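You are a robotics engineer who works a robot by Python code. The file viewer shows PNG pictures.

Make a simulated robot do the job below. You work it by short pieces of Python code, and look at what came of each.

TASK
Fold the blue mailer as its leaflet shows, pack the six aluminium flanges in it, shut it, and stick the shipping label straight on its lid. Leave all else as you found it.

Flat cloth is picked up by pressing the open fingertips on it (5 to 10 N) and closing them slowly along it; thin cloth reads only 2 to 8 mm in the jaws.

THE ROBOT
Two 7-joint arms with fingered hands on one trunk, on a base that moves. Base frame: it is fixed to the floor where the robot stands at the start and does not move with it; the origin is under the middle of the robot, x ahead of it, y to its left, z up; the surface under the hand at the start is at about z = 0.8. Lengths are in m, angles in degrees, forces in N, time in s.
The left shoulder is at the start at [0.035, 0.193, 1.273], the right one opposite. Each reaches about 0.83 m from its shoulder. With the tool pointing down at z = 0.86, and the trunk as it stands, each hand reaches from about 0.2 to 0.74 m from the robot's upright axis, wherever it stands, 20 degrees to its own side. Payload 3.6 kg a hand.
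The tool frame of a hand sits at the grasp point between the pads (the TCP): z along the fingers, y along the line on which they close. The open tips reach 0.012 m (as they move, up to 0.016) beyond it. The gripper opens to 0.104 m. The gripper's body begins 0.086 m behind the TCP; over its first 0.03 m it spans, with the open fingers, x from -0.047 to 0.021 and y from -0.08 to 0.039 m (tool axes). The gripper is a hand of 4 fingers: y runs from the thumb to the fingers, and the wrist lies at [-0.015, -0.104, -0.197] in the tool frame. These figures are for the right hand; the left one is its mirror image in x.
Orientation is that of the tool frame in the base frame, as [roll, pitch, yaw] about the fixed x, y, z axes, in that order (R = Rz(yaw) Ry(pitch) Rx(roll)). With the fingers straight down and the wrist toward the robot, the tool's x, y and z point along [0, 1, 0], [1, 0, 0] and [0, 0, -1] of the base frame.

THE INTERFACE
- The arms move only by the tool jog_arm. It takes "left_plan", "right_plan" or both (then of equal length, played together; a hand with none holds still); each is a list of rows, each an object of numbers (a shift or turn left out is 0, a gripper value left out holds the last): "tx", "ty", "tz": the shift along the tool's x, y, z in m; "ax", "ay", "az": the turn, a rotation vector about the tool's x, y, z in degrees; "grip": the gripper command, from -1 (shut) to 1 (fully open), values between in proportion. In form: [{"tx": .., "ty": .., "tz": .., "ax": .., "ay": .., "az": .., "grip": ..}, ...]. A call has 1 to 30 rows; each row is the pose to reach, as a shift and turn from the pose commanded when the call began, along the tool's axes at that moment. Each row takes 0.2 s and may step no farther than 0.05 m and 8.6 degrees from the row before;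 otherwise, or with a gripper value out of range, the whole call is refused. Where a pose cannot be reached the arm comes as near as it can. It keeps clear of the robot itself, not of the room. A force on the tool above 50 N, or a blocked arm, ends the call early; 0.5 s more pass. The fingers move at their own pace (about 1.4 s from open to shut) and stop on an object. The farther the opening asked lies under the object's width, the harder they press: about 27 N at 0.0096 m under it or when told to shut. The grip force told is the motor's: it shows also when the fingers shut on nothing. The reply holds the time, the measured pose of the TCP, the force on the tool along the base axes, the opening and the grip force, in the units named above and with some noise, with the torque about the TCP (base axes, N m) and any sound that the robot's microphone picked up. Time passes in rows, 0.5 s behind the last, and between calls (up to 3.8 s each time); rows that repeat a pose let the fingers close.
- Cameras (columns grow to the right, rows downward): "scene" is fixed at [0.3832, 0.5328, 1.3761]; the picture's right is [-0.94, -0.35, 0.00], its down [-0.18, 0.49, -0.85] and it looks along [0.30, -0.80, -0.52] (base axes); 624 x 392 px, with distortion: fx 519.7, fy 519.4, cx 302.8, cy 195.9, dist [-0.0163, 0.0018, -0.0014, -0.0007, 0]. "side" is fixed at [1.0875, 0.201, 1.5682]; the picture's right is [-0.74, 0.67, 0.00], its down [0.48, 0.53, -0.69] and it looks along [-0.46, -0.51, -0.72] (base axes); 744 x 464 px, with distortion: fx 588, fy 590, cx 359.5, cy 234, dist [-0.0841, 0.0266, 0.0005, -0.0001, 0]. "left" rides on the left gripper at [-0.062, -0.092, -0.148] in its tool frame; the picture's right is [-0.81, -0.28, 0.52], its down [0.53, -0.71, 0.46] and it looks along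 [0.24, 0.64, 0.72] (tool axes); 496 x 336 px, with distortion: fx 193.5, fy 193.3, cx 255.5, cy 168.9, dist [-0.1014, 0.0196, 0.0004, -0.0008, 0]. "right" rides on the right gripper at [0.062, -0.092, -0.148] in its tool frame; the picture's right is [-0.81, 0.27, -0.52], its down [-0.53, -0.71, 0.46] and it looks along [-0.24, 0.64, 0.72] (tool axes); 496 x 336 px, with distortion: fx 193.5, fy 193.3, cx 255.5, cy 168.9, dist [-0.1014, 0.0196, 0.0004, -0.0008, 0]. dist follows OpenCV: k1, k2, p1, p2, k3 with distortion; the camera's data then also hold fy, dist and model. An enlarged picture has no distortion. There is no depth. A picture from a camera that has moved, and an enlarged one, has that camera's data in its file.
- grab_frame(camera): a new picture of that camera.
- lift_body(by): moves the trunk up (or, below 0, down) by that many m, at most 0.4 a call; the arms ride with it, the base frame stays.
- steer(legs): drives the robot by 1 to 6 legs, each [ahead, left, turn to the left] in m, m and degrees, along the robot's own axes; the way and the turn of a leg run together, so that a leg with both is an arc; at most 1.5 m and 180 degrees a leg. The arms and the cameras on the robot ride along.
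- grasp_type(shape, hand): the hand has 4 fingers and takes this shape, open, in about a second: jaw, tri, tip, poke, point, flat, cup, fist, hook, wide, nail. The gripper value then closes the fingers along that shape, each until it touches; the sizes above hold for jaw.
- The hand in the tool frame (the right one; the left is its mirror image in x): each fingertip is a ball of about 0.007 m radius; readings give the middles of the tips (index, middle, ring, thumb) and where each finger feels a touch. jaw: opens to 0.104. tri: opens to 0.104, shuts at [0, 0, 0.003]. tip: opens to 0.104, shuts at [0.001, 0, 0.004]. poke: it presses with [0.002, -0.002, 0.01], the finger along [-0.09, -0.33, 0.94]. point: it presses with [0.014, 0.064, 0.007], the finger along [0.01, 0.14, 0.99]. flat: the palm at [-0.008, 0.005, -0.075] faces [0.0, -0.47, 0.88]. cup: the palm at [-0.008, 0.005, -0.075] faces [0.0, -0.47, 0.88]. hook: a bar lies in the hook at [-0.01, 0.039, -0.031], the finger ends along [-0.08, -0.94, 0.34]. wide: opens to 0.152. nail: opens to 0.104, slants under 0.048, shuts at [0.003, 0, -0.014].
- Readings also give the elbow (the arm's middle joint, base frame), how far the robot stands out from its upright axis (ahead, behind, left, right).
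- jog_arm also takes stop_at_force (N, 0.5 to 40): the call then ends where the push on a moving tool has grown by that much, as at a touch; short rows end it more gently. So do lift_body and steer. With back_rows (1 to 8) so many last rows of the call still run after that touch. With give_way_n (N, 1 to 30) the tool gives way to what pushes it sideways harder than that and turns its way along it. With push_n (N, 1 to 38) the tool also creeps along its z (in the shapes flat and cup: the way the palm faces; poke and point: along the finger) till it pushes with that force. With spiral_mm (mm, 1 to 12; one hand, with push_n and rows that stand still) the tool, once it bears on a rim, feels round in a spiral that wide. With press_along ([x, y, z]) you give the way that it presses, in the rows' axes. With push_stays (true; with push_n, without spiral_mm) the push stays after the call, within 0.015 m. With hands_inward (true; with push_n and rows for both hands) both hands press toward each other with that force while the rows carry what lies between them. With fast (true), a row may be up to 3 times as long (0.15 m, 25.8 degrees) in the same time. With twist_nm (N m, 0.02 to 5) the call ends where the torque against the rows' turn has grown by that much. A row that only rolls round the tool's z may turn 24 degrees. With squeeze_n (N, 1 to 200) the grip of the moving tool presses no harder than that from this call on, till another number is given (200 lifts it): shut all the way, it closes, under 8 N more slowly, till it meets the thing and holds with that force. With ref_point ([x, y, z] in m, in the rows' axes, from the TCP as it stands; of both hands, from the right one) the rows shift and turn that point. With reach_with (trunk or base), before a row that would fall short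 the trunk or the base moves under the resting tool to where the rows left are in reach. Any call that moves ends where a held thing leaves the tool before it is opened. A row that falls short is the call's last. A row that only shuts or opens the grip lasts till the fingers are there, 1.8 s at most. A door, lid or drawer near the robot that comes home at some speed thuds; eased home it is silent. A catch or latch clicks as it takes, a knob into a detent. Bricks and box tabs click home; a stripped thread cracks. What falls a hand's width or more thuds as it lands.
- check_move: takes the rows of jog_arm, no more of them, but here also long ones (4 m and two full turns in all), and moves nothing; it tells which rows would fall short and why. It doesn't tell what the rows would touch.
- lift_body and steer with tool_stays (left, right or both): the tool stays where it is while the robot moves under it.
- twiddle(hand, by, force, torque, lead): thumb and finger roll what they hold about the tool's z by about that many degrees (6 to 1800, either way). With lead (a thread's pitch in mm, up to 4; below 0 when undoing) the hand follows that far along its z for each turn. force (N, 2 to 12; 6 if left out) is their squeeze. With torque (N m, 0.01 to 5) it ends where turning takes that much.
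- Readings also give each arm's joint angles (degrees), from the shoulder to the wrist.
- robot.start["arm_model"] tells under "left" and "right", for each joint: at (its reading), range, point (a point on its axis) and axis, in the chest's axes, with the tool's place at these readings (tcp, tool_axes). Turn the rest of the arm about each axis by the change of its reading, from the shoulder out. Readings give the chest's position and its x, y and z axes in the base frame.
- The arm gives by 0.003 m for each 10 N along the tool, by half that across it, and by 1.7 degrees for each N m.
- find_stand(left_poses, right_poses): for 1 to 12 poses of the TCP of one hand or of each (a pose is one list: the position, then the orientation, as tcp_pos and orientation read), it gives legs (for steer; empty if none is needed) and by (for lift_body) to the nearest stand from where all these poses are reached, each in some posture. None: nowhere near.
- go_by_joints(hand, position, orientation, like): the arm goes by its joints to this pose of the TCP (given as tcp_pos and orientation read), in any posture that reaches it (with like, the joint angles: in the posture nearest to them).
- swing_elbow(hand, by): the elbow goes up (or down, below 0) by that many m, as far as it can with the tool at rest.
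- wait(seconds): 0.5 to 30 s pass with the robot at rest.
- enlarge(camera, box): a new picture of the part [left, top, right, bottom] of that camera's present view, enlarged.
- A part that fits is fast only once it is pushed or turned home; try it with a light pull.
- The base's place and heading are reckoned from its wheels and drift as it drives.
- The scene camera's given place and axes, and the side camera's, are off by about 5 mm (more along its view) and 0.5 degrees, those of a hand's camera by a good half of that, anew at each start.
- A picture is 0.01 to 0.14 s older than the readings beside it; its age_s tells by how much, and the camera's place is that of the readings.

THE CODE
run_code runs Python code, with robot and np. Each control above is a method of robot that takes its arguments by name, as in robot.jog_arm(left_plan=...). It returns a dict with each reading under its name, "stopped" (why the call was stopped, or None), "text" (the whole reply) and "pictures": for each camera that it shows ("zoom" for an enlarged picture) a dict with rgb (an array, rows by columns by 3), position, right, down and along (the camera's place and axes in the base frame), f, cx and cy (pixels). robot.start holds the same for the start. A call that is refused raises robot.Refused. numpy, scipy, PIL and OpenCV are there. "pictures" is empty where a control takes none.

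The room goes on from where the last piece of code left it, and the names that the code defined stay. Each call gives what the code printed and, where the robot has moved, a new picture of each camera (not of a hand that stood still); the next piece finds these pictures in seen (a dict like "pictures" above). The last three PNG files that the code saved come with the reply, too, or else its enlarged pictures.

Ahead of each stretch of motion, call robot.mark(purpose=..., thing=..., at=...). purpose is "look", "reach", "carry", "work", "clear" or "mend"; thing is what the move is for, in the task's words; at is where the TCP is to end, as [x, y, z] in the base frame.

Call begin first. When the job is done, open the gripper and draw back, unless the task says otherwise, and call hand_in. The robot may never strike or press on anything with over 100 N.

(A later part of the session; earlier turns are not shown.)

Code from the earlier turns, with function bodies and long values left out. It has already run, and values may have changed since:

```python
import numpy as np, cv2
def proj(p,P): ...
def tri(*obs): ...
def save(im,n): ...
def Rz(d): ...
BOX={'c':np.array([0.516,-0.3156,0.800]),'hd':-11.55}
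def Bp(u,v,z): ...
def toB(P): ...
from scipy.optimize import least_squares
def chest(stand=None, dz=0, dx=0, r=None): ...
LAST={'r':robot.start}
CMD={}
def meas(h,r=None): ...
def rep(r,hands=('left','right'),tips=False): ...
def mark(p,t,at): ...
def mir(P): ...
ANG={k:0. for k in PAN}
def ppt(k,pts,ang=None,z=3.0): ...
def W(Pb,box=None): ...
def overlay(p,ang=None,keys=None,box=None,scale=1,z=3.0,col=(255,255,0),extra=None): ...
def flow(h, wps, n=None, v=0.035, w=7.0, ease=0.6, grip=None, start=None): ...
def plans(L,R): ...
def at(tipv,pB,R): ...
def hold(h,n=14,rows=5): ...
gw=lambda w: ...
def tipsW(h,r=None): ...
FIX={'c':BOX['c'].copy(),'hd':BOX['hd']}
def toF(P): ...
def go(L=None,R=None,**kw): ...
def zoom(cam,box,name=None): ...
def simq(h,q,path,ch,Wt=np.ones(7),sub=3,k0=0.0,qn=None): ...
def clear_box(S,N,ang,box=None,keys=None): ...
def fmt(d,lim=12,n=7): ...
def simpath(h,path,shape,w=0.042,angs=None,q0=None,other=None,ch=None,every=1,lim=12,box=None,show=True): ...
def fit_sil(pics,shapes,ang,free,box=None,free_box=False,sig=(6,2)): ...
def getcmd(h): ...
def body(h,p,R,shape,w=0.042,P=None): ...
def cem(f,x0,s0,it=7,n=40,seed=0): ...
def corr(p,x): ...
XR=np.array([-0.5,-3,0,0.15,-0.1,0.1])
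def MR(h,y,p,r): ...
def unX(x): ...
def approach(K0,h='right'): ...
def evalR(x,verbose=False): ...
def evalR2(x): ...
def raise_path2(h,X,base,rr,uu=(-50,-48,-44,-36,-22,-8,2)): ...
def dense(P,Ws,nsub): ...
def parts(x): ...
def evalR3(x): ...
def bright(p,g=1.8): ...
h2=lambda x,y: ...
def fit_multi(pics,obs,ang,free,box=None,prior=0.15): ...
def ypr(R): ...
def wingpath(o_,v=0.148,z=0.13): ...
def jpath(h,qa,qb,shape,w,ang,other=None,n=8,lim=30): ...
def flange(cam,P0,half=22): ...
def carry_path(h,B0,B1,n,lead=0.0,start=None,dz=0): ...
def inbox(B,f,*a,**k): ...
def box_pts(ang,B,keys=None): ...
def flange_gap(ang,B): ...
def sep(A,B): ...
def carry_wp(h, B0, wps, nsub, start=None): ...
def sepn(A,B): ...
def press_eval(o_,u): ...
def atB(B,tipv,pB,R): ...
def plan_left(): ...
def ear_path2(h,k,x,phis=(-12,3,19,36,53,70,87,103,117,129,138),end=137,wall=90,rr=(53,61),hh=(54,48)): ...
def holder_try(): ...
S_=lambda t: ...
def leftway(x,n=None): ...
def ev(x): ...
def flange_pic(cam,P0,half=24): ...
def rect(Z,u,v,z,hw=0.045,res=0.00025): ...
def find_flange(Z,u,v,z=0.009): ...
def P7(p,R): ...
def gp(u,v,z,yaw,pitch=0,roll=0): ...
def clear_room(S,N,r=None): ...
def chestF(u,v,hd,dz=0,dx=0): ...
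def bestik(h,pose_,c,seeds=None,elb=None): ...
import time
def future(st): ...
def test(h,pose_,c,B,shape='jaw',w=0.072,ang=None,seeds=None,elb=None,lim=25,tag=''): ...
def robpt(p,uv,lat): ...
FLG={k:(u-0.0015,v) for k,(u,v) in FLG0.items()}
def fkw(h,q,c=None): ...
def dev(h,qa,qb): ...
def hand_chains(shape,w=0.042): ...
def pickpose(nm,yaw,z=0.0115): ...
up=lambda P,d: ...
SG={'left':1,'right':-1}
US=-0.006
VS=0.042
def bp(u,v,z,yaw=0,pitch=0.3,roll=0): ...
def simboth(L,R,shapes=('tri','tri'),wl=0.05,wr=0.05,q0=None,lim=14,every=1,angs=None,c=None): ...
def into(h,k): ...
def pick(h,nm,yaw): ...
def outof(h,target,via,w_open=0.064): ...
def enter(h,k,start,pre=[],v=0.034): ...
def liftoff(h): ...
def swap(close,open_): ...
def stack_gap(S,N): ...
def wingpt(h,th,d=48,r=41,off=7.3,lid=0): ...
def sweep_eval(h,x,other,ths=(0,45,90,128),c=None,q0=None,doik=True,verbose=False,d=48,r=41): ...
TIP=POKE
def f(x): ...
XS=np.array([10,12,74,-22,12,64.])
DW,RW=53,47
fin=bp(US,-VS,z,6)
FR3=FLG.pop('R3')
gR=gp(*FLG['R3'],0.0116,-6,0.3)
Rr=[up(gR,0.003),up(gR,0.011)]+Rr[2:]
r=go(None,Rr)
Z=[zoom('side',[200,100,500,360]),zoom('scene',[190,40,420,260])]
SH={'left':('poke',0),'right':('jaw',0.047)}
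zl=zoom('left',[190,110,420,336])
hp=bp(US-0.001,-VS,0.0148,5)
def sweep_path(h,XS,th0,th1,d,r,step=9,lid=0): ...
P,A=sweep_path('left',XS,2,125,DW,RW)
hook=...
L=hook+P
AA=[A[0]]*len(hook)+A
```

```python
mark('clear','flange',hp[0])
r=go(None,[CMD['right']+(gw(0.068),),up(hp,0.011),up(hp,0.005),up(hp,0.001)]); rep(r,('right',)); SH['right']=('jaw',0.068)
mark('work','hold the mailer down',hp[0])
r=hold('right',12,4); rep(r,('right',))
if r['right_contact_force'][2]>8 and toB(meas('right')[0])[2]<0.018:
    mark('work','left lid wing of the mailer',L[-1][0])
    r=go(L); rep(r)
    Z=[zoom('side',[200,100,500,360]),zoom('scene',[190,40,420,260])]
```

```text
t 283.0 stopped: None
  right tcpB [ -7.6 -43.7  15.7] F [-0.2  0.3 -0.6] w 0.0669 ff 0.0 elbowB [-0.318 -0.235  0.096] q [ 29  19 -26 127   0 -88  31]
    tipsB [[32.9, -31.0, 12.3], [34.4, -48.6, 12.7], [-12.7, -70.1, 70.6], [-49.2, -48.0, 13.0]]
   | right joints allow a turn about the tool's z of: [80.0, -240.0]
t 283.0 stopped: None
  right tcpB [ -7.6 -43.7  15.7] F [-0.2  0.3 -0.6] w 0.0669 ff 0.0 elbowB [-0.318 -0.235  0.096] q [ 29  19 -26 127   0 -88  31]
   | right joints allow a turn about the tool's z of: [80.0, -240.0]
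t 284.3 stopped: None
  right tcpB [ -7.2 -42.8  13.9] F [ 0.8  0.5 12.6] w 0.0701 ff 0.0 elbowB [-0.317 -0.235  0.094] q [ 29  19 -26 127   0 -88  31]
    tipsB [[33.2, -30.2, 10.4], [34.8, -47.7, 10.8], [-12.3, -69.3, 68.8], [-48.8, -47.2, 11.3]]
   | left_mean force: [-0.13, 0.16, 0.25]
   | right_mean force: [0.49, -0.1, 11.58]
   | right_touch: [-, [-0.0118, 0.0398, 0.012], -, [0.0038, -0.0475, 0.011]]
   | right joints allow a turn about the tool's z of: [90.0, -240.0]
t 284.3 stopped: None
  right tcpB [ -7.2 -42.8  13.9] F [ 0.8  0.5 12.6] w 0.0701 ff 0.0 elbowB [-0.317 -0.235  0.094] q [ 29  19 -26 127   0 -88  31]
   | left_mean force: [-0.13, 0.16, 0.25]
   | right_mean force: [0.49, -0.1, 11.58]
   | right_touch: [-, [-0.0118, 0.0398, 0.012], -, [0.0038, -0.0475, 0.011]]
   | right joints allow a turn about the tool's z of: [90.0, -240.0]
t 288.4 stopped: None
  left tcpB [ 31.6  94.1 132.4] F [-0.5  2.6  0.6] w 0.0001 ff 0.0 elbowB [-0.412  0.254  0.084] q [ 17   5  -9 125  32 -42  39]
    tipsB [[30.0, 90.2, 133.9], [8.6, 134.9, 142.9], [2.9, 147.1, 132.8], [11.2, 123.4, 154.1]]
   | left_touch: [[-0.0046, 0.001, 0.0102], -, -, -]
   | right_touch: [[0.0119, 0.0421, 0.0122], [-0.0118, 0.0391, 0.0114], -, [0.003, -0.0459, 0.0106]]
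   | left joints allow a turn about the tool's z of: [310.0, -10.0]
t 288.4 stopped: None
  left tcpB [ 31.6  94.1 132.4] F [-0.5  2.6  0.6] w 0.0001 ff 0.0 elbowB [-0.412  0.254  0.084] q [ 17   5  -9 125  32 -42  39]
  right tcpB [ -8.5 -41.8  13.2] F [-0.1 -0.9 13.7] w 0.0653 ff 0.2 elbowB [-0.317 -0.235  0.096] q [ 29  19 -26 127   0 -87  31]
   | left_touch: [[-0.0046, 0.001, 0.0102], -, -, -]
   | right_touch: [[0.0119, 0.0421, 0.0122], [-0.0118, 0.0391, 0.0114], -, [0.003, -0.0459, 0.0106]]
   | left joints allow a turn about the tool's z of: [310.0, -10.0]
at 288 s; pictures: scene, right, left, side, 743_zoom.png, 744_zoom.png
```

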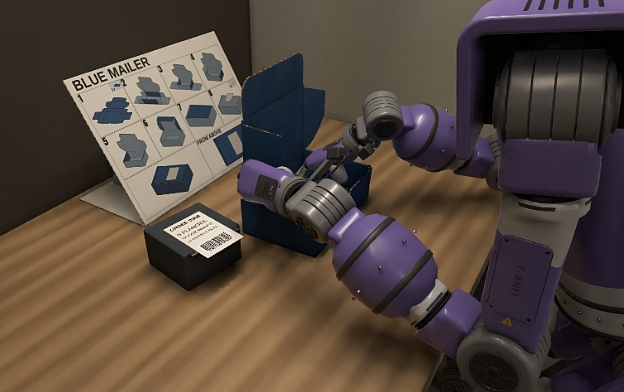

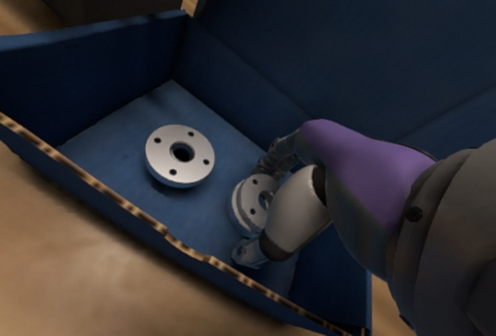

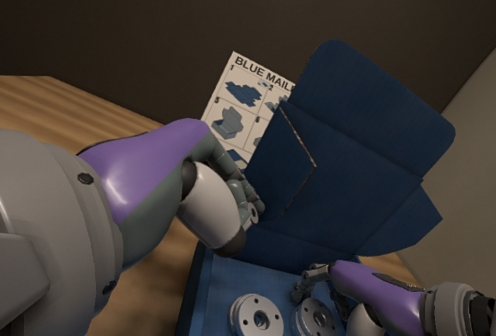

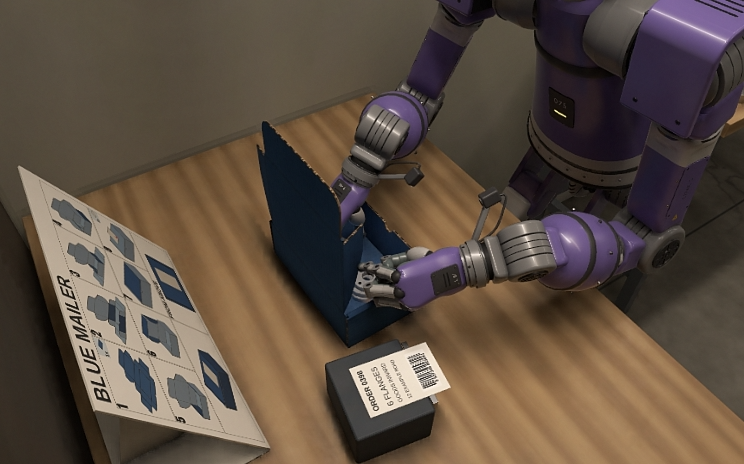

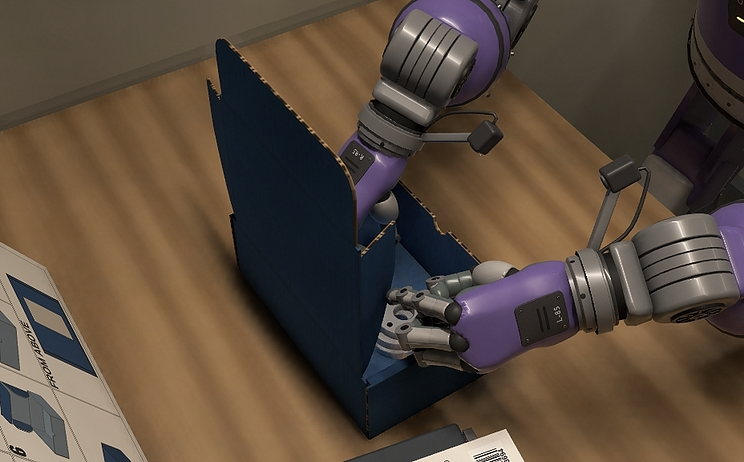

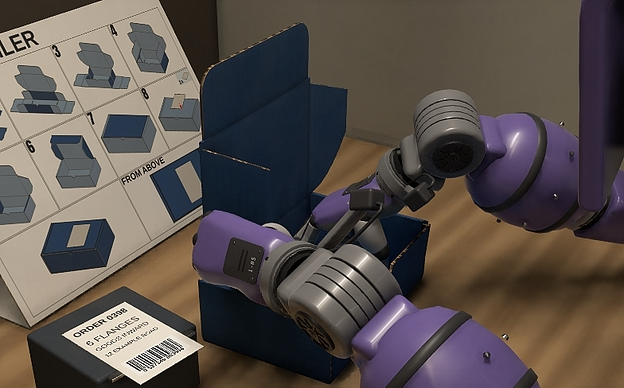

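```python
def fitang(obs,free,ang=None):
    ang=dict(ang or ANG)
    def res(x):
        a=dict(ang); a.update(zip(free,x)); return np.concatenate([proj(p,W(ppt(k,[pt],a,1.5)))[0]-np.array(uv) for p,k,pt,uv in obs])
    s=least_squares(res,[ang[k] for k in free]); print(dict(zip(free,s.x.round(1))),res(s.x).round(1)); return dict(zip(free,s.x))
a=dict(ANG); a['wingL']=125
a3,bx3=fit_sil(Z[:1],SH,a,['lid','wingR','tuck'],free_box=True)
a.update(lid=a3['lid'])
SB={'c':bx3['c'],'hd':bx3['hd']}
inbox(SB,fitang,[(Z[0],'wingL',(273,174),(396,221)),(Z[0],'wingL',(296,107.5),(362,254))],['wingL','lid'],a)
SB2={'c':bx3['c']+Rz(FIX['hd'])@np.array([0.003,-0.004,0]),'hd':bx3['hd']}
inbox(SB2,fitang,[(Z[1],'wingL',(273,174),(269,168)),(Z[1],'wingL',(296,107.5),(201,148))],['wingL','lid'],a)
X1,e=tri((Z[0],(396,221)),(Z[1],(269,168))); X2,e2=tri((Z[0],(362,254)),(Z[1],(201,148))); print(toB(X1)*1000,toB(X2)*1000,e,e2); d=toB(X1)-toB(X2); print(np.degrees(np.arctan2(-d[0],d[1])))
```

```text
sil {'lid': 2.3, 'wingR': 14.9, 'tuck': -5.1} box [145.7  59.2   0. ] 1.49
{'wingL': np.float64(123.7), 'lid': np.float64(3.0)} [ 0.2 -0.8  0.3  1.1]
{'wingL': np.float64(130.1), 'lid': np.float64(2.0)} [-0.2  0.1 -0.5  2.5]
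[ 21.5808  74.925  201.2693] [ 74.6955 110.0878 225.3336] [0.0021127317616832417, 0.002112731761683377] [0.0010338400632408133, 0.0010338400632407914]
123.50525554974709
at 288 s; pictures: none, as the robot has not moved
```

```python
Pb,Ab=sweep_path('left',XS,70,115,DW,RW,step=15); Pb=Pb[::-1]
Rk=Pb[2][1]
back=[(Pb[0][0],P[-1][1]),(Pb[1][0],P[-1][1]),(Pb[2][0]+Rz(BOX['hd'])@np.array([-0.002,0.002,0]),P[-1][1]),(Bp(0.018,0.145,0.134),P[-1][1])]
a=dict(ANG); a['wingL']=84
simpath('left',back,'poke',0,angs=a,lim=20)
mark('clear','left lid wing of the mailer',back[-1][0])
r=go(back); rep(r)
Z=[zoom('side',[200,100,500,360]),zoom('scene',[190,40,420,260])]; zl=zoom('left',[200,20,480,300])
```

```text
0 [ 17   6  -9 125  33 -42  39] e0 elb [-278  306   82] wingL/index2:-7 wingL/index1:-6 wingL/thumb3:1 wingL/thumb2:5 wingL/middle2:9 wingL/middle1:9 wingL/index0:13
1 [ 17   8  -7 126  35 -42  39] e0 elb [-281  318   83] wingL/index2:-6 wingL/index1:6 wingL/thumb3:9 wingL/thumb2:9
2 [ 17  10  -6 125  38 -41  38] e0 elb [-282  332   85] wingL/index2:2 wingL/thumb3:20 wingL/thumb2:20
3 [ 14  13  -3 128  42 -41  38] e0 elb [-295  349   90] wingL/index2:19
t 290.3 stopped: None
  left tcpB [ 17.9 145.4 134.5] F [ 0.3  0.1 -1.1] w 0.0001 ff 0.0 elbowB [-0.431  0.322  0.096] q [ 15  18  -6 128  40 -38  43]
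    tipsB [[20.3, 142.1, 134.8], [-5.0, 186.3, 145.0], [-10.7, 198.5, 134.9], [-2.2, 174.6, 156.5]]
   | right_touch: [[0.0129, 0.0419, 0.0117], [-0.0125, 0.0395, 0.0121], -, [0.0036, -0.0465, 0.011]]
   | left joints allow a turn about the tool's z of: [310.0, -80.0]
t 290.3 stopped: None
  left tcpB [ 17.9 145.4 134.5] F [ 0.3  0.1 -1.1] w 0.0001 ff 0.0 elbowB [-0.431  0.322  0.096] q [ 15  18  -6 128  40 -38  43]
  right tcpB [ -8.4 -41.7  13.2] F [-1.4 -0.2 13.5] w 0.0653 ff 0.5 elbowB [-0.317 -0.235  0.096] q [ 29  19 -26 127   0 -87  31]
   | right_touch: [[0.0129, 0.0419, 0.0117], [-0.0125, 0.0395, 0.0121], -, [0.0036, -0.0465, 0.011]]
   | left joints allow a turn about the tool's z of: [310.0, -80.0]
at 290 s; pictures: scene, left, side, 747_zoom.png, 748_zoom.png, 749_zoom.png
```

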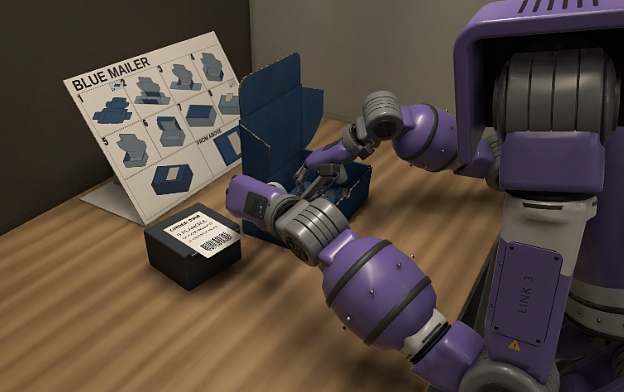

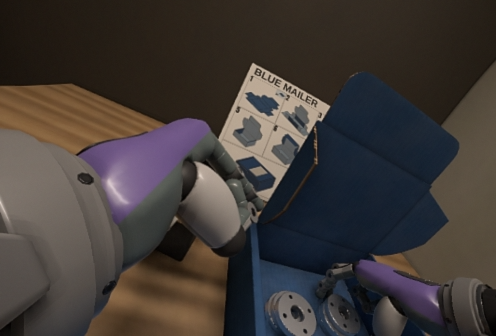

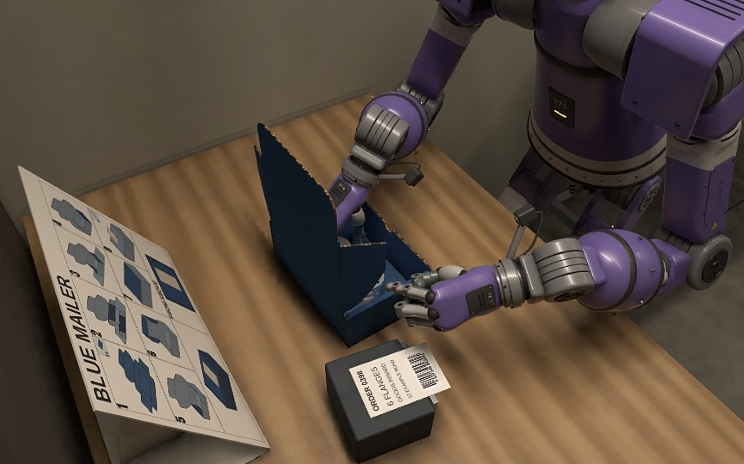

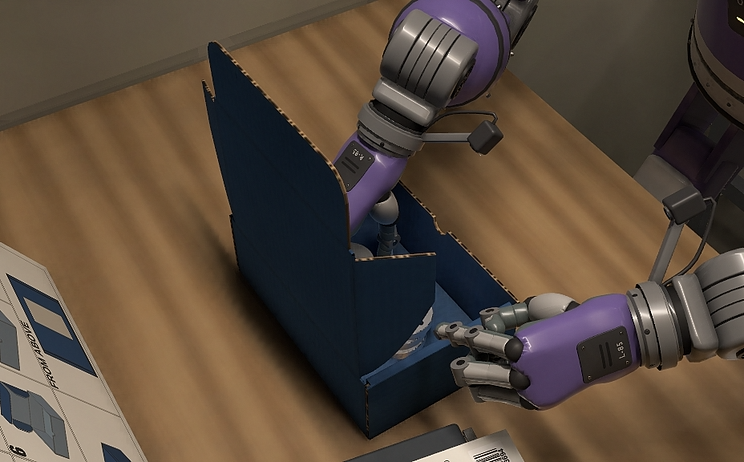

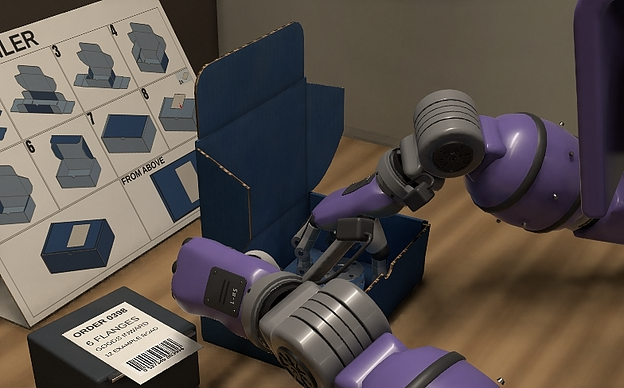

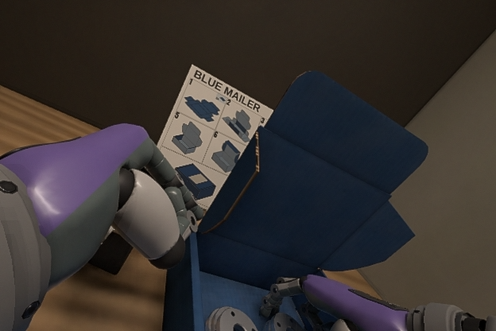

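```python
X1,e=tri((Z[0],(435,254)),(Z[1],(249,189))); X2,e2=tri((Z[0],(354,258)),(Z[1],(197,148))); print(toB(X1)*1000,toB(X2)*1000,e,e2); d=toB(X1)-toB(X2); print(np.degrees(np.arctan2(-d[0],d[1])))
a=dict(ANG); a['wingL']=84
inbox(SB,fitang,[(Z[0],'wingL',(273,174),(435,254)),(Z[0],'wingL',(296,107.5),(354,258))],['wingL','lid'],a)
a3,bx3=fit_sil(Z[:1],SH,a,['lid','wingR','tuck','wingL'],free_box=True)
ANG.update(wingL=84,lid=0.5,wingR=14,front=88)
for h in SG: print(getcmd(h))
P0,_=wingpt('right',14,DW,RW); preR=at(TIP['right'],P0+[0.012,-0.05,0.006],MR('right',*XS[:3]))
Rr=flow('right',[bp(US-0.002,-VS,0.060,6),bp(US-0.006,-0.075,0.100,14),(Bp(-0.012,-0.15,0.112),MR('right',18,4,15)),(Bp(0.02,-0.215,0.128),MR('right',14,9,48)),preR],v=0.036,w=7.5)
HL=at(TIP['left'],(0.020,0.003,0.0105),MR('left',12,15,-4))
Lw=[(Bp(-0.030,0.135,0.125),MR('left',-8,14,38)),(Bp(-0.032,0.08,0.108),MR('left',6,15,10)),(Bp(0.0,0.022,0.085),MR('left',12,15,-2)),up(HL,0.035),up(HL,0.008)]
L=[CMD['left']]*2+flow('left',Lw,v=0.03,w=6.5)+[up(HL,0.003)]
qe=simboth(L,Rr,shapes=('poke','tri'),wr=0.066,lim=22)
for x in L[-4:]+[HL]:
    S,N=body('left',x[0],x[1],'poke',0); print(fmt(stack_gap(S,N),15))
```

```text
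[ 16.1799 119.3561 199.4229] [ 80.5894 108.5961 223.4505] [0.0014570742738747825, 0.0014570742738747328] [0.00113256482656207, 0.0011325648265619833]
80.51597708031646
{'wingL': np.float64(80.3), 'lid': np.float64(0.1)} [ 1.3 -0.8 -0.5  1.1]
sil {'lid': 0.7, 'wingR': 14.2, 'tuck': -5.6, 'wingL': 84.0} box [146.1  58.8   0. ] 1.47
[-0.1099 -0.2721 -0.6698]
[-0.3594 -1.4323 -4.2433]
0 hh152 L [ 18 145 134] [ 15  17  -6 128  40 -38  43] e0 elb [-295  369   95] wingL/index2:19 
        R [ -8 -42  26] [ 30  19 -26 128   1 -90  31] e0 elb [-161 -185   96] base/middle2:12 base/index2:13 base/thumb3:13
1 hh154 L [ 18 145 134] [ 15  17  -6 128  40 -38  43] e0 elb [-295  369   95] wingL/index2:19 
        R [ -8 -42  48] [ 32  18 -25 131   2 -94  30] e0 elb [-149 -182   98] lid/middle0:20 lid/middle1:20 lid/index1:20
2 hh158 L [ 10 144 133] [ 14  18  -6 130  38 -41  43] e0 elb [-297  371   96] wingL/index2:18 
        R [ -9 -46  74] [ 35  19 -24 133   6 -99  28] e0 elb [-134 -185  102] lid/middle0:20 lid/middle1:20 lid/index1:21
3 hh177 L [  1 142 132] [ 14  19  -6 132  35 -44  43] e0 elb [-299  375   97] wingL/index2:20 
        R [-12 -71  98] [  36   23  -17  137   17 -101   23] e0 elb [-128 -208  112] 
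4 hh210 L [-10 140 131] [ 14  20  -7 135  32 -49  43] e0 elb [-300  379   99]  
        R [ -13 -105  106] [ 30  27  -4 137  31 -94  19] e0 elb [-151 -237  118] spR/thumb3:16 spR/middle2:17 sideR/thumb3:17
5 hh246 L [-21 138 128] [ 14  21  -8 138  29 -54  43] e0 elb [-297  384  100]  
        R [ -13 -144  111] [ 25  30  10 133  48 -88  11] e0 elb [-177 -260  126] wingR/middle0:14 wingR/middle1:14 wingR/index1:22
6 hh270 L [-29 136 126] [ 16  22 -11 140  25 -60  42] e0 elb [-287  389  100]  
        R [  -8 -169  116] [ 23  30  18 127  60 -85   6] e0 elb [-186 -265  128] wingR/middle0:4 wingR/middle1:4 wingR/index1:9
7 hh290 L [-32 131 123] [ 19  22 -14 142  20 -66  41] e0 elb [-274  390  100]  
        R [  -1 -190  120] [ 23  30  24 119  70 -85   2] e0 elb [-184 -266  128] wingR/index1:9 wingR/index0:10 wingR/index2:13
8 hh295 L [-34 119 119] [ 23  21 -20 142  14 -72  39] e0 elb [-256  383   97] wingL/index1:20 wingL/index0:20 
        R [   8 -206  124] [ 25  30  27 111  78 -85  -2] e0 elb [-176 -265  129] wingR/index2:17 wingR/index1:21
9 hh268 L [-34 102 115] [ 27  18 -27 141   6 -78  36] e0 elb [-235  369   93] wingL/middle0:7 wingL/middle1:7 wingL/index1:16 
        R [  18 -214  127] [ 28  29  28 103  84 -86  -4] e0 elb [-166 -261  128] wingR/index2:19
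10 hh241 L [-32  82 109] [ 31  15 -35 139  -2 -84  34] e0 elb [-212  351   91] wingL/ring1:8 wingL/ring0:8 wingL/middle0:13 
        R [  28 -215  130] [ 31  28  29  97  88 -87  -5] e0 elb [-153 -254  127] wall/wrist:10 wall/forearm:18 wingR/index2:18
11 hh217 L [-23  57 101] [ 35  11 -41 134  -8 -86  32] e0 elb [-192  329   90] wingL/ring0:20 wingL/ring1:22 
        R [  44 -214  132] [ 34  27  28  90  92 -87  -6] e0 elb [-136 -247  127] wall/wrist:3 wall/forearm:15
12 hh196 L [-6 30 90] [ 39   7 -46 127 -14 -86  31] e0 elb [-170  307   93]  
        R [  62 -212  134] [ 38  26  27  82  94 -88  -8] e0 elb [-117 -240  130] wall/wrist:-0 wall/forearm:14
13 hh185 L [ 9 13 75] [ 40   5 -48 120 -16 -84  31] e0 elb [-160  294   95]  
        R [  77 -210  135] [ 42  25  27  76  96 -88  -9] e0 elb [-101 -234  134] wall/wrist:-1 wall/forearm:15
14 hh178 L [20  5 54] [ 41   4 -49 115 -18 -80  33] e0 elb [-159  289   95] lid/middle0:18 lid/middle1:18 lid/ring1:21 
        R [  89 -209  136] [ 45  24  26  71  97 -88 -10] e0 elb [ -88 -230  138] wall/wrist:-1 wall/forearm:17
15 hh179 L [20  4 36] [ 40   4 -50 112 -19 -77  34] e0 elb [-165  292   93] back/middle0:17 back/middle1:17 lid/middle0:17 
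        R [  89 -209  136] [ 45  24  26  71  97 -88 -10] e0 elb [ -88 -230  138] wall/wrist:-1 wall/forearm:17
16 hh182 L [20  4 22] [ 39   5 -50 111 -20 -74  35] e0 elb [-169  294   92] base/index2:9 back/middle0:17 back/middle1:17 
        R [  89 -209  136] [ 45  24  26  71  97 -88 -10] e0 elb [ -88 -230  138] wall/wrist:-1 wall/forearm:17
17 hh183 L [20  4 17] [ 38   5 -50 110 -20 -73  36] e0 elb [-171  295   92] base/index2:4 back/middle0:17 back/middle1:17 
        R [  89 -209  136] [ 45  24  26  71  97 -88 -10] e0 elb [ -88 -230  138] wall/wrist:-1 wall/forearm:17

stackl/index2:14
stackl/thumb3:11 stackl/thumb2:11 stackr/thumb3:13 stackr/thumb2:13 stackl/index2:14 stackr/index2:15
stackl/thumb3:7 stackl/thumb2:7 stackr/thumb3:10 stackr/thumb2:10 stackl/index2:14 stackr/index2:14 stackr/index1:15
stackl/thumb3:5 stackl/thumb2:5 stackr/thumb3:8 stackr/thumb2:8 stackl/ring1:13 stackl/ring2:13 stackl/index2:14
at 290 s; pictures: scene, side
```

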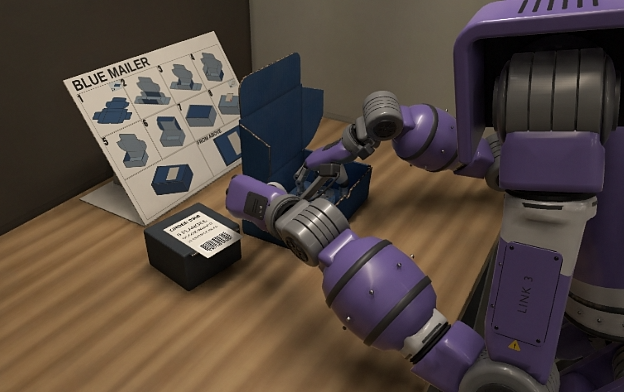

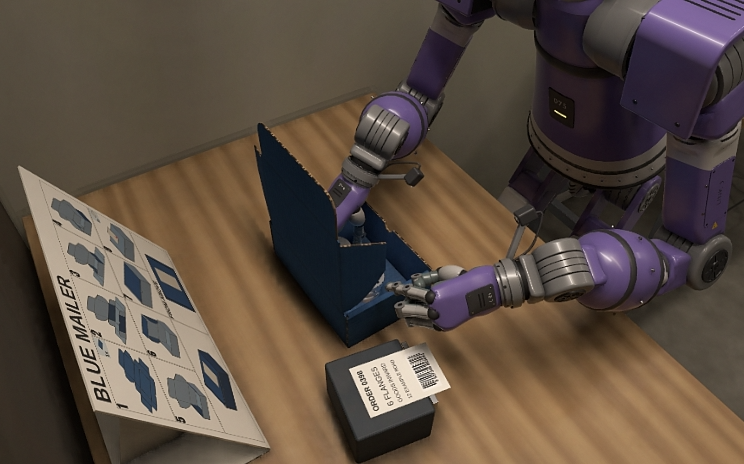

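```python
ANG.update(wingL=80.5)
CMD['right']=(CMD['right'][0],CMD['right'][1])
midR=(Bp(0.0,-0.175,0.122),MR('right',10,8,42))
Rr=flow('right',[bp(US-0.002,-VS,0.060,6),bp(US-0.006,-0.075,0.100,14),(Bp(-0.012,-0.135,0.112),MR('right',16,4,16)),midR],v=0.032,w=7)
wr=[0.066,0.066,0.06,0.045,0.03,0.015,0.004]; wr=[wr[min(i,6)] for i in range(len(Rr))]; Rr=[(x[0],x[1],gw(w_)) for x,w_ in zip(Rr,wr)]
Lw=[(Bp(-0.022,0.128,0.125),MR('left',-14,10,52)),(Bp(-0.030,0.07,0.108),MR('left',0,9,32)),(Bp(-0.008,0.018,0.080),MR('left',10,13,8)),up(HL,0.035),up(HL,0.008)]
L=[CMD['left']]*1+flow('left',Lw,v=0.03,w=6.5)+[up(HL,0.003)]
qe=simboth(L,Rr,shapes=('poke','tri'),wr=wr,lim=22)
XR2=np.array([4,12,70,-22,12,64.])
P,A=sweep_path('right',XR2,14,125,DW,RW)
Rh=P[0][1]; bx=lambda P_,d:(P_[0]+Rz(BOX['hd'])@np.array(d),P_[1])
p0=toB(P[0][0]); print(p0)
hook=flow('right',[(Bp(p0[0]-0.025,p0[1]-0.034,0.124),MR('right',2,10,60)),(Bp(p0[0]+0.004,p0[1]-0.030,0.124),MR('right',1,12,64)),(Bp(p0[0]+0.010,p0[1]-0.012,0.128),MR('right',2,12,68)),bx(P[0],[0.005,0.001,0])],start=midR,v=0.02)
RS=hook+P; AR=[A[0]]*len(hook)+A
qe2=simboth([HL],RS,shapes=('poke','poke'),q0=qe,angs=AR,lim=30)
```

```text
[-21 129 126] [ 13  19  -8 136  32 -52  45] e0 elb [-302  375   98]  
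        R [-12 -71  98] [  36   23  -18  137   16 -101   23] e0 elb [-128 -207  112] 
4 hh187 L [-27 118 121] [ 16  19 -11 137  29 -57  44] e0 elb [-290  377   97] wingL/index1:21 wingL/index0:21 
        R [-13 -99 106] [ 31  26  -6 138  30 -95  20] e0 elb [-149 -232  116] spR/middle2:17 spR/thumb3:17 inR/middle2:18
5 hh199 L [-30 101 117] [ 19  19 -16 138  25 -63  44] e0 elb [-271  373   94] wingL/middle0:9 wingL/middle1:9 wingL/index1:11 
        R [ -13 -128  111] [ 26  28   7 135  44 -89  15] e0 elb [-173 -249  120] spR/middle2:21
6 hh197 L [-31  80 111] [ 24  17 -21 137  20 -70  42] e0 elb [-246  364   91] wingL/middle0:4 wingL/middle1:6 wingL/ring0:12 
        R [ -10 -146  114] [ 23  28  15 131  54 -86  11] e0 elb [-186 -252  120] 
7 hh194 L [-29  62 105] [ 29  15 -27 135  14 -75  41] e0 elb [-223  353   90] wingL/ring0:7 wingL/middle0:12 wingL/ring1:14 
        R [  -8 -160  118] [ 22  27  20 127  62 -84   8] e0 elb [-193 -251  119] wingR/middle0:20 wingR/middle1:20
8 hh189 L [-23  46  98] [ 32  13 -34 133   6 -78  39] e0 elb [-205  339   89] wingL/ring0:14 wingL/palm:14 
        R [  -5 -169  120] [ 21  26  24 123  68 -83   6] e0 elb [-196 -247  116] wingR/index1:20 wingR/index0:20
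9 hh179 L [-16  31  90] [ 35  10 -39 130   0 -81  37] e0 elb [-189  326   90]  
        R [  -2 -173  121] [ 22  25  26 120  72 -82   5] e0 elb [-197 -243  114] wingR/index1:19 wingR/index0:19
10 hh165 L [-9 19 81] [ 38   8 -44 126  -6 -82  35] e0 elb [-175  315   92]  
        R [   0 -175  122] [ 22  24  27 118  74 -82   5] e0 elb [-197 -239  112] wingR/index1:18 wingR/index0:18
11 hh151 L [ 7  9 68] [ 40   6 -47 120 -12 -81  34] e0 elb [-163  303   95]  
        R [   0 -175  122] [ 22  24  27 118  74 -82   5] e0 elb [-197 -239  112] wingR/index1:18 wingR/index0:18
12 hh138 L [20  5 53] [ 41   5 -50 115 -17 -80  34] e0 elb [-155  295   97] lid/middle0:18 lid/middle1:18 lid/ring1:21 
        R [   0 -175  122] [ 22  24  27 118  74 -82   5] e0 elb [-197 -239  112] wingR/index1:18 wingR/index0:18
13 hh135 L [20  4 37] [ 41   5 -51 112 -19 -77  35] e0 elb [-160  297   95] back/middle0:17 back/middle1:17 lid/middle0:17 
        R [   0 -175  122] [ 22  24  27 118  74 -82   5] e0 elb [-197 -239  112] wingR/index1:18 wingR/index0:18
14 hh137 L [20  4 22] [ 40   6 -51 111 -19 -75  37] e0 elb [-165  299   94] base/index2:9 back/middle0:17 back/middle1:17 
        R [   0 -175  122] [ 22  24  27 118  74 -82   5] e0 elb [-197 -239  112] wingR/index1:18 wingR/index0:18
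15 hh137 L [20  4 17] [ 39   6 -51 110 -20 -74  37] e0 elb [-166  300   93] base/index2:4 back/middle0:17 back/middle1:17 
        R [   0 -175  122] [ 22  24  27 118  74 -82   5] e0 elb [-197 -239  112] wingR/index1:18 wingR/index0:18
[ 0.0763 -0.1589  0.1304]
0 hh150 L [20  4 14] [ 39   6 -52 110 -20 -73  37] e0 elb [-167  300   93] base/index2:1 back/middle0:17 back/middle1:17 
        R [  10 -181  123] [ 23  23  28 114  77 -81   3] e0 elb [-191 -236  111] wingR/index1:25 wingR/index0:25 wingR/middle0:26
1 hh158 L [20  4 14] [ 39   6 -52 110 -20 -73  37] e0 elb [-167  300   93] base/index2:1 back/middle0:17 back/middle1:17 
        R [  26 -189  123] [ 25  22  29 108  80 -80   2] e0 elb [-180 -231  110] wingR/index1:29 wingR/index0:29
2 hh165 L [20  4 14] [ 39   6 -52 110 -20 -73  37] e0 elb [-167  300   93] base/index2:1 back/middle0:17 back/middle1:17 
        R [  45 -193  124] [ 28  21  30 102  83 -79   1] e0 elb [-167 -222  108] wingR/index2:23 wingR/index1:30
3 hh167 L [20  4 14] [ 39   6 -52 110 -20 -73  37] e0 elb [-167  300   93] base/index2:1 back/middle0:17 back/middle1:17 
        R [  68 -191  124] [ 32  20  29  96  84 -78  -1] e0 elb [-150 -213  108] wingR/index2:15 wingR/index1:28
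4 hh168 L [20  4 14] [ 39   6 -52 110 -20 -73  37] e0 elb [-167  300   93] base/index2:1 back/middle0:17 back/middle1:17 
        R [  84 -185  125] [ 35  19  28  91  86 -77  -3] e0 elb [-134 -207  110] wingR/index2:18
5 hh153 L [20  4 14] [ 39   6 -52 110 -20 -73  37] e0 elb [-167  300   93] base/index2:1 back/middle0:17 back/middle1:17 
        R [  86 -168  129] [ 36  17  27  91  86 -77  -3] e0 elb [-131 -196  107] wingR/index2:12 wingR/thumb3:15 wingR/thumb2:15
6 hh143 L [20  4 14] [ 39   6 -52 110 -20 -73  37] e0 elb [-167  300   93] base/index2:1 back/middle0:17 back/middle1:17 
        R [  81 -158  130] [ 34  15  27  93  86 -76  -1] e0 elb [-138 -189  103] wingR/index2:6 wingR/thumb3:6 wingR/thumb2:6
7 hh142 L [20  4 14] [ 39   6 -52 110 -20 -73  37] e0 elb [-167  300   93] base/index2:1 back/middle0:17 back/middle1:17 
        R [  76 -159  130] [ 34  15  27  94  86 -76  -1] e0 elb [-142 -190  102] wingR/index2:1 wingR/thumb3:9 wingR/thumb2:9
8 hh138 L [20  4 14] [ 39   6 -52 110 -20 -73  37] e0 elb [-167  300   93] base/index2:1 back/middle0:17 back/middle1:17 
        R [  69 -158  130] [ 31  14  28  98  85 -75   0] e0 elb [-154 -186   98] wingR/index2:1 wingR/thumb3:10 wingR/thumb2:10
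9 hh134 L [20  4 14] [ 39   6 -52 110 -20 -73  37] e0 elb [-167  300   93] base/index2:1 back/middle0:17 back/middle1:17 
        R [  62 -156  131] [ 29  13  29 101  84 -74   1] e0 elb [-166 -181   94] wingR/index2:1 wingR/thumb3:11 wingR/thumb2:11
10 hh130 L [20  4 14] [ 39   6 -52 110 -20 -73  37] e0 elb [-167  300   93] base/index2:1 back/middle0:17 back/middle1:17 
        R [  56 -153  131] [ 27  12  29 105  82 -72   3] e0 elb [-178 -175   91] wingR/index2:1 wingR/thumb3:12 wingR/thumb2:12
11 hh125 L [20  4 14] [ 39   6 -52 110 -20 -73  37] e0 elb [-167  300   93] base/index2:1 back/middle0:17 back/middle1:17 
        R [  50 -149  131] [ 25  10  30 108  81 -71   4] e0 elb [-189 -169   88] wingR/index2:1 wingR/thumb3:13 wingR/thumb2:13
12 hh119 L [20  4 14] [ 39   6 -52 110 -20 -73  37] e0 elb [-167  300   93] base/index2:1 back/middle0:17 back/middle1:17 
        R [  44 -144  131] [ 23   9  30 111  79 -69   5] e0 elb [-200 -161   86] wingR/index2:1 wingR/thumb3:15 wingR/thumb2:15
13 hh113 L [20  4 14] [ 39   6 -52 110 -20 -73  37] e0 elb [-167  300   93] base/index2:1 back/middle0:17 back/middle1:17 
        R [  39 -139  131] [ 21   7  29 114  76 -68   7] e0 elb [-210 -153   84] wingR/index2:1 wingR/thumb3:17 wingR/thumb2:17
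14 hh106 L [20  4 14] [ 39   6 -52 110 -20 -73  37] e0 elb [-167  300   93] base/index2:1 back/middle0:17 back/middle1:17 
        R [  36 -133  131] [ 20   5  29 117  74 -67   8] e0 elb [-219 -144   83] wingR/index2:1 wingR/thumb3:19 wingR/thumb2:19
15 hh100 L [20  4 14] [ 39   6 -52 110 -20 -73  37] e0 elb [-167  300   93] base/index2:1 back/middle0:17 back/middle1:17 
        R [  33 -126  131] [ 19   3  28 119  71 -65   9] e0 elb [-227 -135   82] wingR/index2:1 wingR/index1:20 wingR/thumb3:22
16 hh93 L [20  4 14] [ 39   6 -52 110 -20 -73  37] e0 elb [-167  300   93] base/index2:1 back/middle0:17 back/middle1:17 
        R [  31 -119  131] [ 18   1  28 122  68 -64  10] e0 elb [-234 -124   81] wingR/index2:0 wingR/index1:20 wingR/thumb3:24
17 hh86 L [20  4 14] [ 39   6 -52 110 -20 -73  37] e0 elb [-167  300   93] base/index2:1 back/middle0:17 back/middle1:17 
        R [  30 -112  131] [ 17  -1  27 124  65 -63  11] e0 elb [-240 -114   81] wingR/index2:0 wingR/index1:20 wingR/thumb3:26
18 hh80 L [20  4 14] [ 39   6 -52 110 -20 -73  37] e0 elb [-167  300   93] base/index2:1 back/middle0:17 back/middle1:17 
        R [  30 -105  131] [ 16  -3  25 125  61 -61  13] e0 elb [-244 -102   81] wingR/index2:0 wingR/index1:19 wingR/thumb3:29
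19 hh73 L [20  4 14] [ 39   6 -52 110 -20 -73  37] e0 elb [-167  300   93] base/index2:1 back/middle0:17 back/middle1:17 
        R [ 32 -98 131] [ 16  -5  24 127  57 -60  14] e0 elb [-247  -90   82] wingR/index2:-0 wingR/index1:18 wingR/index0:26
20 hh68 L [20  4 14] [ 39   6 -52 110 -20 -73  37] e0 elb [-167  300   93] base/index2:1 back/middle0:17 back/middle1:17 
        R [ 34 -91 131] [ 15  -7  23 128  53 -59  14] e0 elb [-249  -78   83] wingR/index2:-0 wingR/index1:17 wingR/index0:22
at 290 s; pictures: none, as the robot has not moved
```

```python
c=chest(r=LAST['r']); qL0=LAST['r']['left_joint angles']
def mkL(x):
    Lw=[(Bp(x[0]/1000,0.128,x[1]/1000),MR('left',*x[2:5])),(Bp(x[5]/1000,0.06,x[6]/1000),MR('left',*x[7:10])),(Bp(x[10]/1000,0.012,0.078),MR('left',*x[11:14])),up(HL,0.035),up(HL,0.008)]
    return flow('left',Lw,v=0.03,w=6.5)+[up(HL,0.003)]
def f(x):
    P_=mkL(x); o=simq('left',qL0,P_,c,sub=1); m=99; pen=0.15*len(P_); wk=None
    for p,(q,PP,e) in list(zip(P_,o))[1:-3]:
        S,N=body('left',p[0],p[1],'poke',0,PP); d=clear_box(S,N,ANG,keys=['front','sideL','spL','wingL','lid']); 
        if d: k=min(d,key=d.get); wk=k if d[k]<m else wk; m=min(m,d[k])
        pen+=max(0,q[3]-140)+max(0,88-toF(PP[3])[2]*1000)*0.2
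    return min(m,17)-pen,(m,wk,len(P_))
t0=time.time(); b=cem(f,[-30,122,-18,10,55,-42,108,-8,8,36,-15,6,12,10],[6,5,6,6,6,6,5,6,6,6,6,5,4,4],it=5,n=22); print(b,time.time()-t0)
L=[CMD['left']]+mkL(b[1])
qe=simboth(L,Rr,shapes=('poke','tri'),wr=wr,lim=18)
print(robot.check_move(**plans(L,Rr))['text'][:100])
```

```text
(14.6, array([-23.7266, 127.7924, -10.016 ,  14.0674,  55.6908, -57.3816, 101.5757,   6.2597,   9.2729,  42.8478, -21.591 ,  11.6883,   6.9837,   3.7971]), (np.float64(18.063379140531627), ('lid', np.str_('middle0')), 16)) 15.669359683990479
0 hh152 L [ 18 145 134] [ 15  17  -6 128  40 -38  43] e0 elb [-295  369   95] wingL/index2:16 
        R [ -8 -42  25] [ 30  19 -26 128   1 -90  31] e0 elb [-161 -185   96] base/middle2:11 base/index2:12 base/thumb3:12
1 hh151 L [  7 143 133] [ 14  20  -6 129  41 -39  42] e0 elb [-299  380   99] wingL/index2:15 
        R [ -8 -42  48] [ 32  18 -25 130   2 -94  30] e0 elb [-149 -182   98] 
2 hh152 L [ -8 137 131] [ 13  22  -7 131  42 -40  41] e0 elb [-304  393  104]  
        R [ -9 -46  73] [ 35  19 -24 133   6 -99  28] e0 elb [-135 -185  102] 
3 hh168 L [-23 128 128] [ 13  25  -8 133  43 -42  39] e0 elb [-305  406  110]  
        R [-12 -71  98] [  36   23  -18  137   16 -101   23] e0 elb [-128 -207  112] 
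4 hh182 L [-39 110 121] [ 14  26 -11 135  41 -46  39] e0 elb [-299  410  111]  
        R [-13 -99 106] [ 31  26  -6 138  30 -95  20] e0 elb [-149 -232  116] spR/middle2:17 spR/thumb3:17 inR/middle2:18
5 hh184 L [-53  81 110] [ 17  25 -17 135  37 -52  38] e0 elb [-285  403  106]  
        R [ -13 -128  111] [ 26  28   7 135  44 -89  15] e0 elb [-173 -249  120] 
6 hh182 L [-57  59 101] [ 22  24 -22 134  34 -59  38] e0 elb [-259  396  101]  
        R [ -10 -146  114] [ 23  28  15 131  54 -86  11] e0 elb [-186 -252  120] 
7 hh184 L [-54  46  96] [ 26  20 -28 135  24 -67  39] e0 elb [-240  377   95]  
        R [  -8 -160  118] [ 22  27  20 127  62 -84   8] e0 elb [-193 -251  119] 
8 hh184 L [-49  36  92] [ 30  17 -33 134  16 -75  39] e0 elb [-217  360   92]  
        R [  -5 -169  120] [ 21  26  24 123  68 -83   6] e0 elb [-196 -247  116] 
9 hh178 L [-42  27  89] [ 34  13 -38 133   8 -82  38] e0 elb [-194  343   92]  
        R [  -2 -173  121] [ 22  25  26 120  72 -82   5] e0 elb [-197 -243  114] 
10 hh168 L [-33  20  85] [ 39  10 -43 130   2 -87  37] e0 elb [-171  327   95]  
        R [   0 -175  122] [ 22  24  27 118  74 -82   5] e0 elb [-197 -239  112] 
11 hh157 L [-24  14  80] [ 42   8 -47 126  -3 -91  36] e0 elb [-152  312   99]  
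        R [   0 -175  122] [ 22  24  27 118  74 -82   5] e0 elb [-197 -239  112] 
12 hh146 L [-4  8 69] [ 44   7 -50 121  -9 -88  36] e0 elb [-144  307  101]  
        R [   0 -175  122] [ 22  24  27 118  74 -82   5] e0 elb [-197 -239  112] 
13 hh137 L [19  4 54] [ 45   7 -53 115 -15 -82  38] e0 elb [-141  306  102]  
        R [   0 -175  122] [ 22  24  27 118  74 -82   5] e0 elb [-197 -239  112] 
14 hh135 L [20  4 37] [ 43   7 -54 113 -17 -79  39] e0 elb [-148  309  100] lid/middle0:17 lid/middle1:17 back/middle0:17 
        R [   0 -175  122] [ 22  24  27 118  74 -82   5] e0 elb [-197 -239  112] 
15 hh137 L [20  4 22] [ 43   8 -54 111 -18 -76  40] e0 elb [-153  311   99] base/index2:9 back/middle0:17 back/middle1:17 
        R [   0 -175  122] [ 22  24  27 118  74 -82   5] e0 elb [-197 -239  112] 
16 hh137 L [20  4 17] [ 42   8 -54 110 -18 -75  41] e0 elb [-154  311   98] base/index2:4 back/middle0:17 back/middle1:17 
        R [   0 -175  122] [ 22  24  27 118  74 -82   5] e0 elb [-197 -239  112] 
every row is in reach
left fingertips at the last pose, as now bent (base frame): [[0.694, -0.287, 0
at 290 s; pictures: scene, side
```

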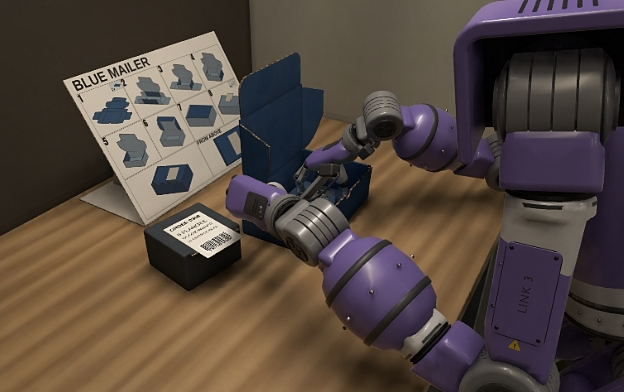

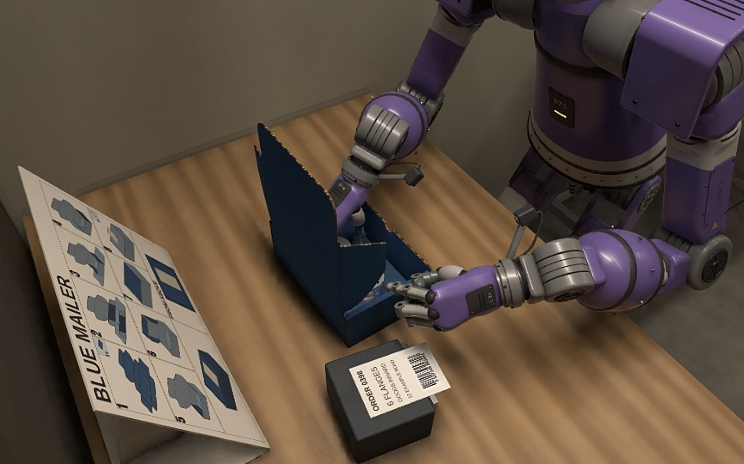

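```python
mark('reach','mailer floor, to hold it down',HL[0])
r=go(L,Rr); rep(r)
ok=r['stopped'] is None and np.linalg.norm(r['left_contact_force'])<4
if ok:
    mark('work','hold the mailer down',HL[0])
    r=hold('left',14,4); rep(r,('left',))
    mark('reach','right lid wing of the mailer',P[0][0])
    r=robot.grasp_type(shape='poke',hand='right'); rep(r); SH['right']=('poke',0)
    print(getcmd('right'))
    Z=[zoom('side',[200,100,500,360])]
    a3,bx3=fit_sil(Z[:1],SH,ANG,['lid','wingR','tuck'],free_box=True)
    zr=corr(zoom('right',[60,0,340,280]),XR); save(overlay(zr,ANG,extra=tipsW('right')[:1]),'o1.png')
```

```text
t 294.6 stopped: None
  left tcpB [19.9  4.9 16.9] F [0.3 0.3 0.2] w 0.0001 ff 0.1 elbowB [-0.268  0.28   0.107] q [ 47  11 -60 110 -16 -77  47]
    tipsB [[21.5, 3.0, 13.7], [5.1, 14.1, 61.7], [3.0, 28.9, 69.6], [4.4, -1.2, 55.1]]
  right tcpB [  -0.  -173.2  122.4] F [-0.2 -0.2  0.4] w 0.0024 ff 0.1 elbowB [-0.35  -0.289  0.111] q [ 22  24  27 118  74 -82   5]
    tipsB [[6.9, -163.7, 125.7], [10.6, -174.5, 115.2], [-0.9, -229.1, 145.8], [-9.9, -172.2, 118.6]]
   | left joints allow a turn about the tool's z of: [250.0, -70.0]
   | right joints allow a turn about the tool's z of: [150.0, -180.0]
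t 294.6 stopped: None
  left tcpB [19.9  4.9 16.9] F [0.3 0.3 0.2] w 0.0001 ff 0.1 elbowB [-0.268  0.28   0.107] q [ 47  11 -60 110 -16 -77  47]
  right tcpB [  -0.  -173.2  122.4] F [-0.2 -0.2  0.4] w 0.0024 ff 0.1 elbowB [-0.35  -0.289  0.111] q [ 22  24  27 118  74 -82   5]
   | left joints allow a turn about the tool's z of: [250.0, -70.0]
   | right joints allow a turn about the tool's z of: [150.0, -180.0]
t 295.9 stopped: None
  left tcpB [19.   4.8 12.3] F [-0.3  1.3 15. ] w 0.0001 ff 0.1 elbowB [-0.273  0.28   0.106] q [ 46  11 -60 110 -17 -75  47]
    tipsB [[20.6, 2.9, 9.1], [3.7, 14.6, 56.8], [1.5, 29.4, 64.5], [3.1, -0.8, 50.4]]
   | left_mean force: [-0.16, 0.71, 10.41]
   | left_touch: [[-0.005, 0.0049, 0.0112], -, -, -]
   | right_mean force: [0.23, -0.02, -0.26]
   | left joints allow a turn about the tool's z of: [250.0, -70.0]
t 295.9 stopped: None
  left tcpB [19.   4.8 12.3] F [-0.3  1.3 15. ] w 0.0001 ff 0.1 elbowB [-0.273  0.28   0.106] q [ 46  11 -60 110 -17 -75  47]
   | left_mean force: [-0.16, 0.71, 10.41]
   | left_touch: [[-0.005, 0.0049, 0.0112], -, -, -]
   | right_mean force: [0.23, -0.02, -0.26]
   | left joints allow a turn about the tool's z of: [250.0, -70.0]
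t 297.5 stopped: None
  left tcpB [19.4  4.8 12.6] F [ 0.6  0.1 14.7] w 0.0001 ff 0.2 elbowB [-0.273  0.28   0.106] q [ 46  11 -60 110 -17 -75  47]
  right tcpB [  -0.3 -174.6  123.1] F [ 0.2 -0.5  0.2] w 0.0 ff 0.1 elbowB [-0.348 -0.291  0.114] q [ 21  24  27 118  74 -81   5]
   | left_touch: [[-0.0049, 0.0039, 0.0105], -, -, -]
[ 0.6141  0.4224 -1.1383]
sil {'lid': 3.1, 'wingR': -16.4, 'tuck': -22.1} box [146.2  58.4   0. ] 2.05
at 298 s; pictures: scene, right, left, side, o1.png
```

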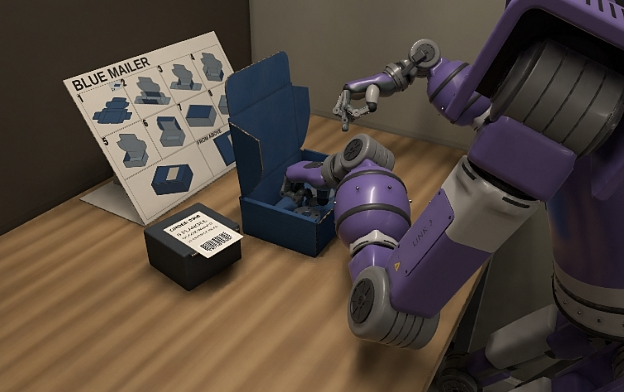

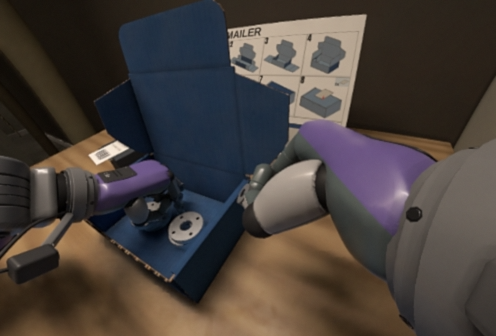

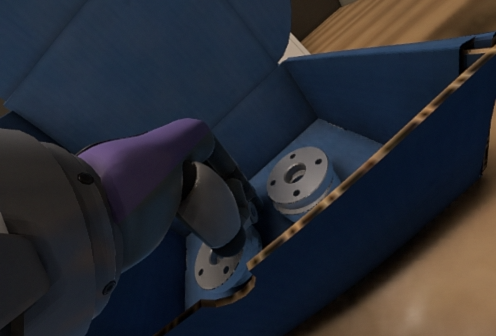

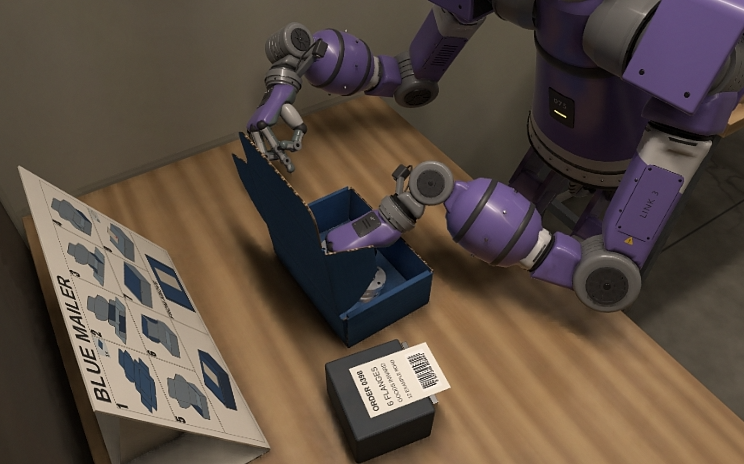

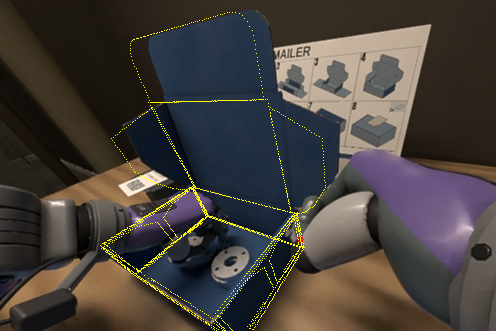

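```python
a=dict(ANG); a.update(lid=-10)
Z=[zoom('side',[200,100,500,360]),zoom('scene',[190,40,420,260])]
a3,bx3=fit_sil(Z[:1]+[zr],SH,a,['lid','wingR','tuck','wingL'],box=SB)
a4,bx4=fit_sil([zr],SH,a3,['lid','wingR','tuck','wingL'])
save(overlay(zr,a4),'o1.png'); save(overlay(Z[0],a3),'o2.png'); save(overlay(Z[1],a3),'o3.png')
```

```text
sil {'lid': -8.2, 'wingR': -8.1, 'tuck': -2.1, 'wingL': 90.4} box [145.7  59.2   0. ] 1.49
sil {'lid': -9.9, 'wingR': -38.3, 'tuck': 9.4, 'wingL': 91.4} box [144.  58.   0.] 1.7
at 298 s; pictures: o1.png, o2.png, o3.png
```

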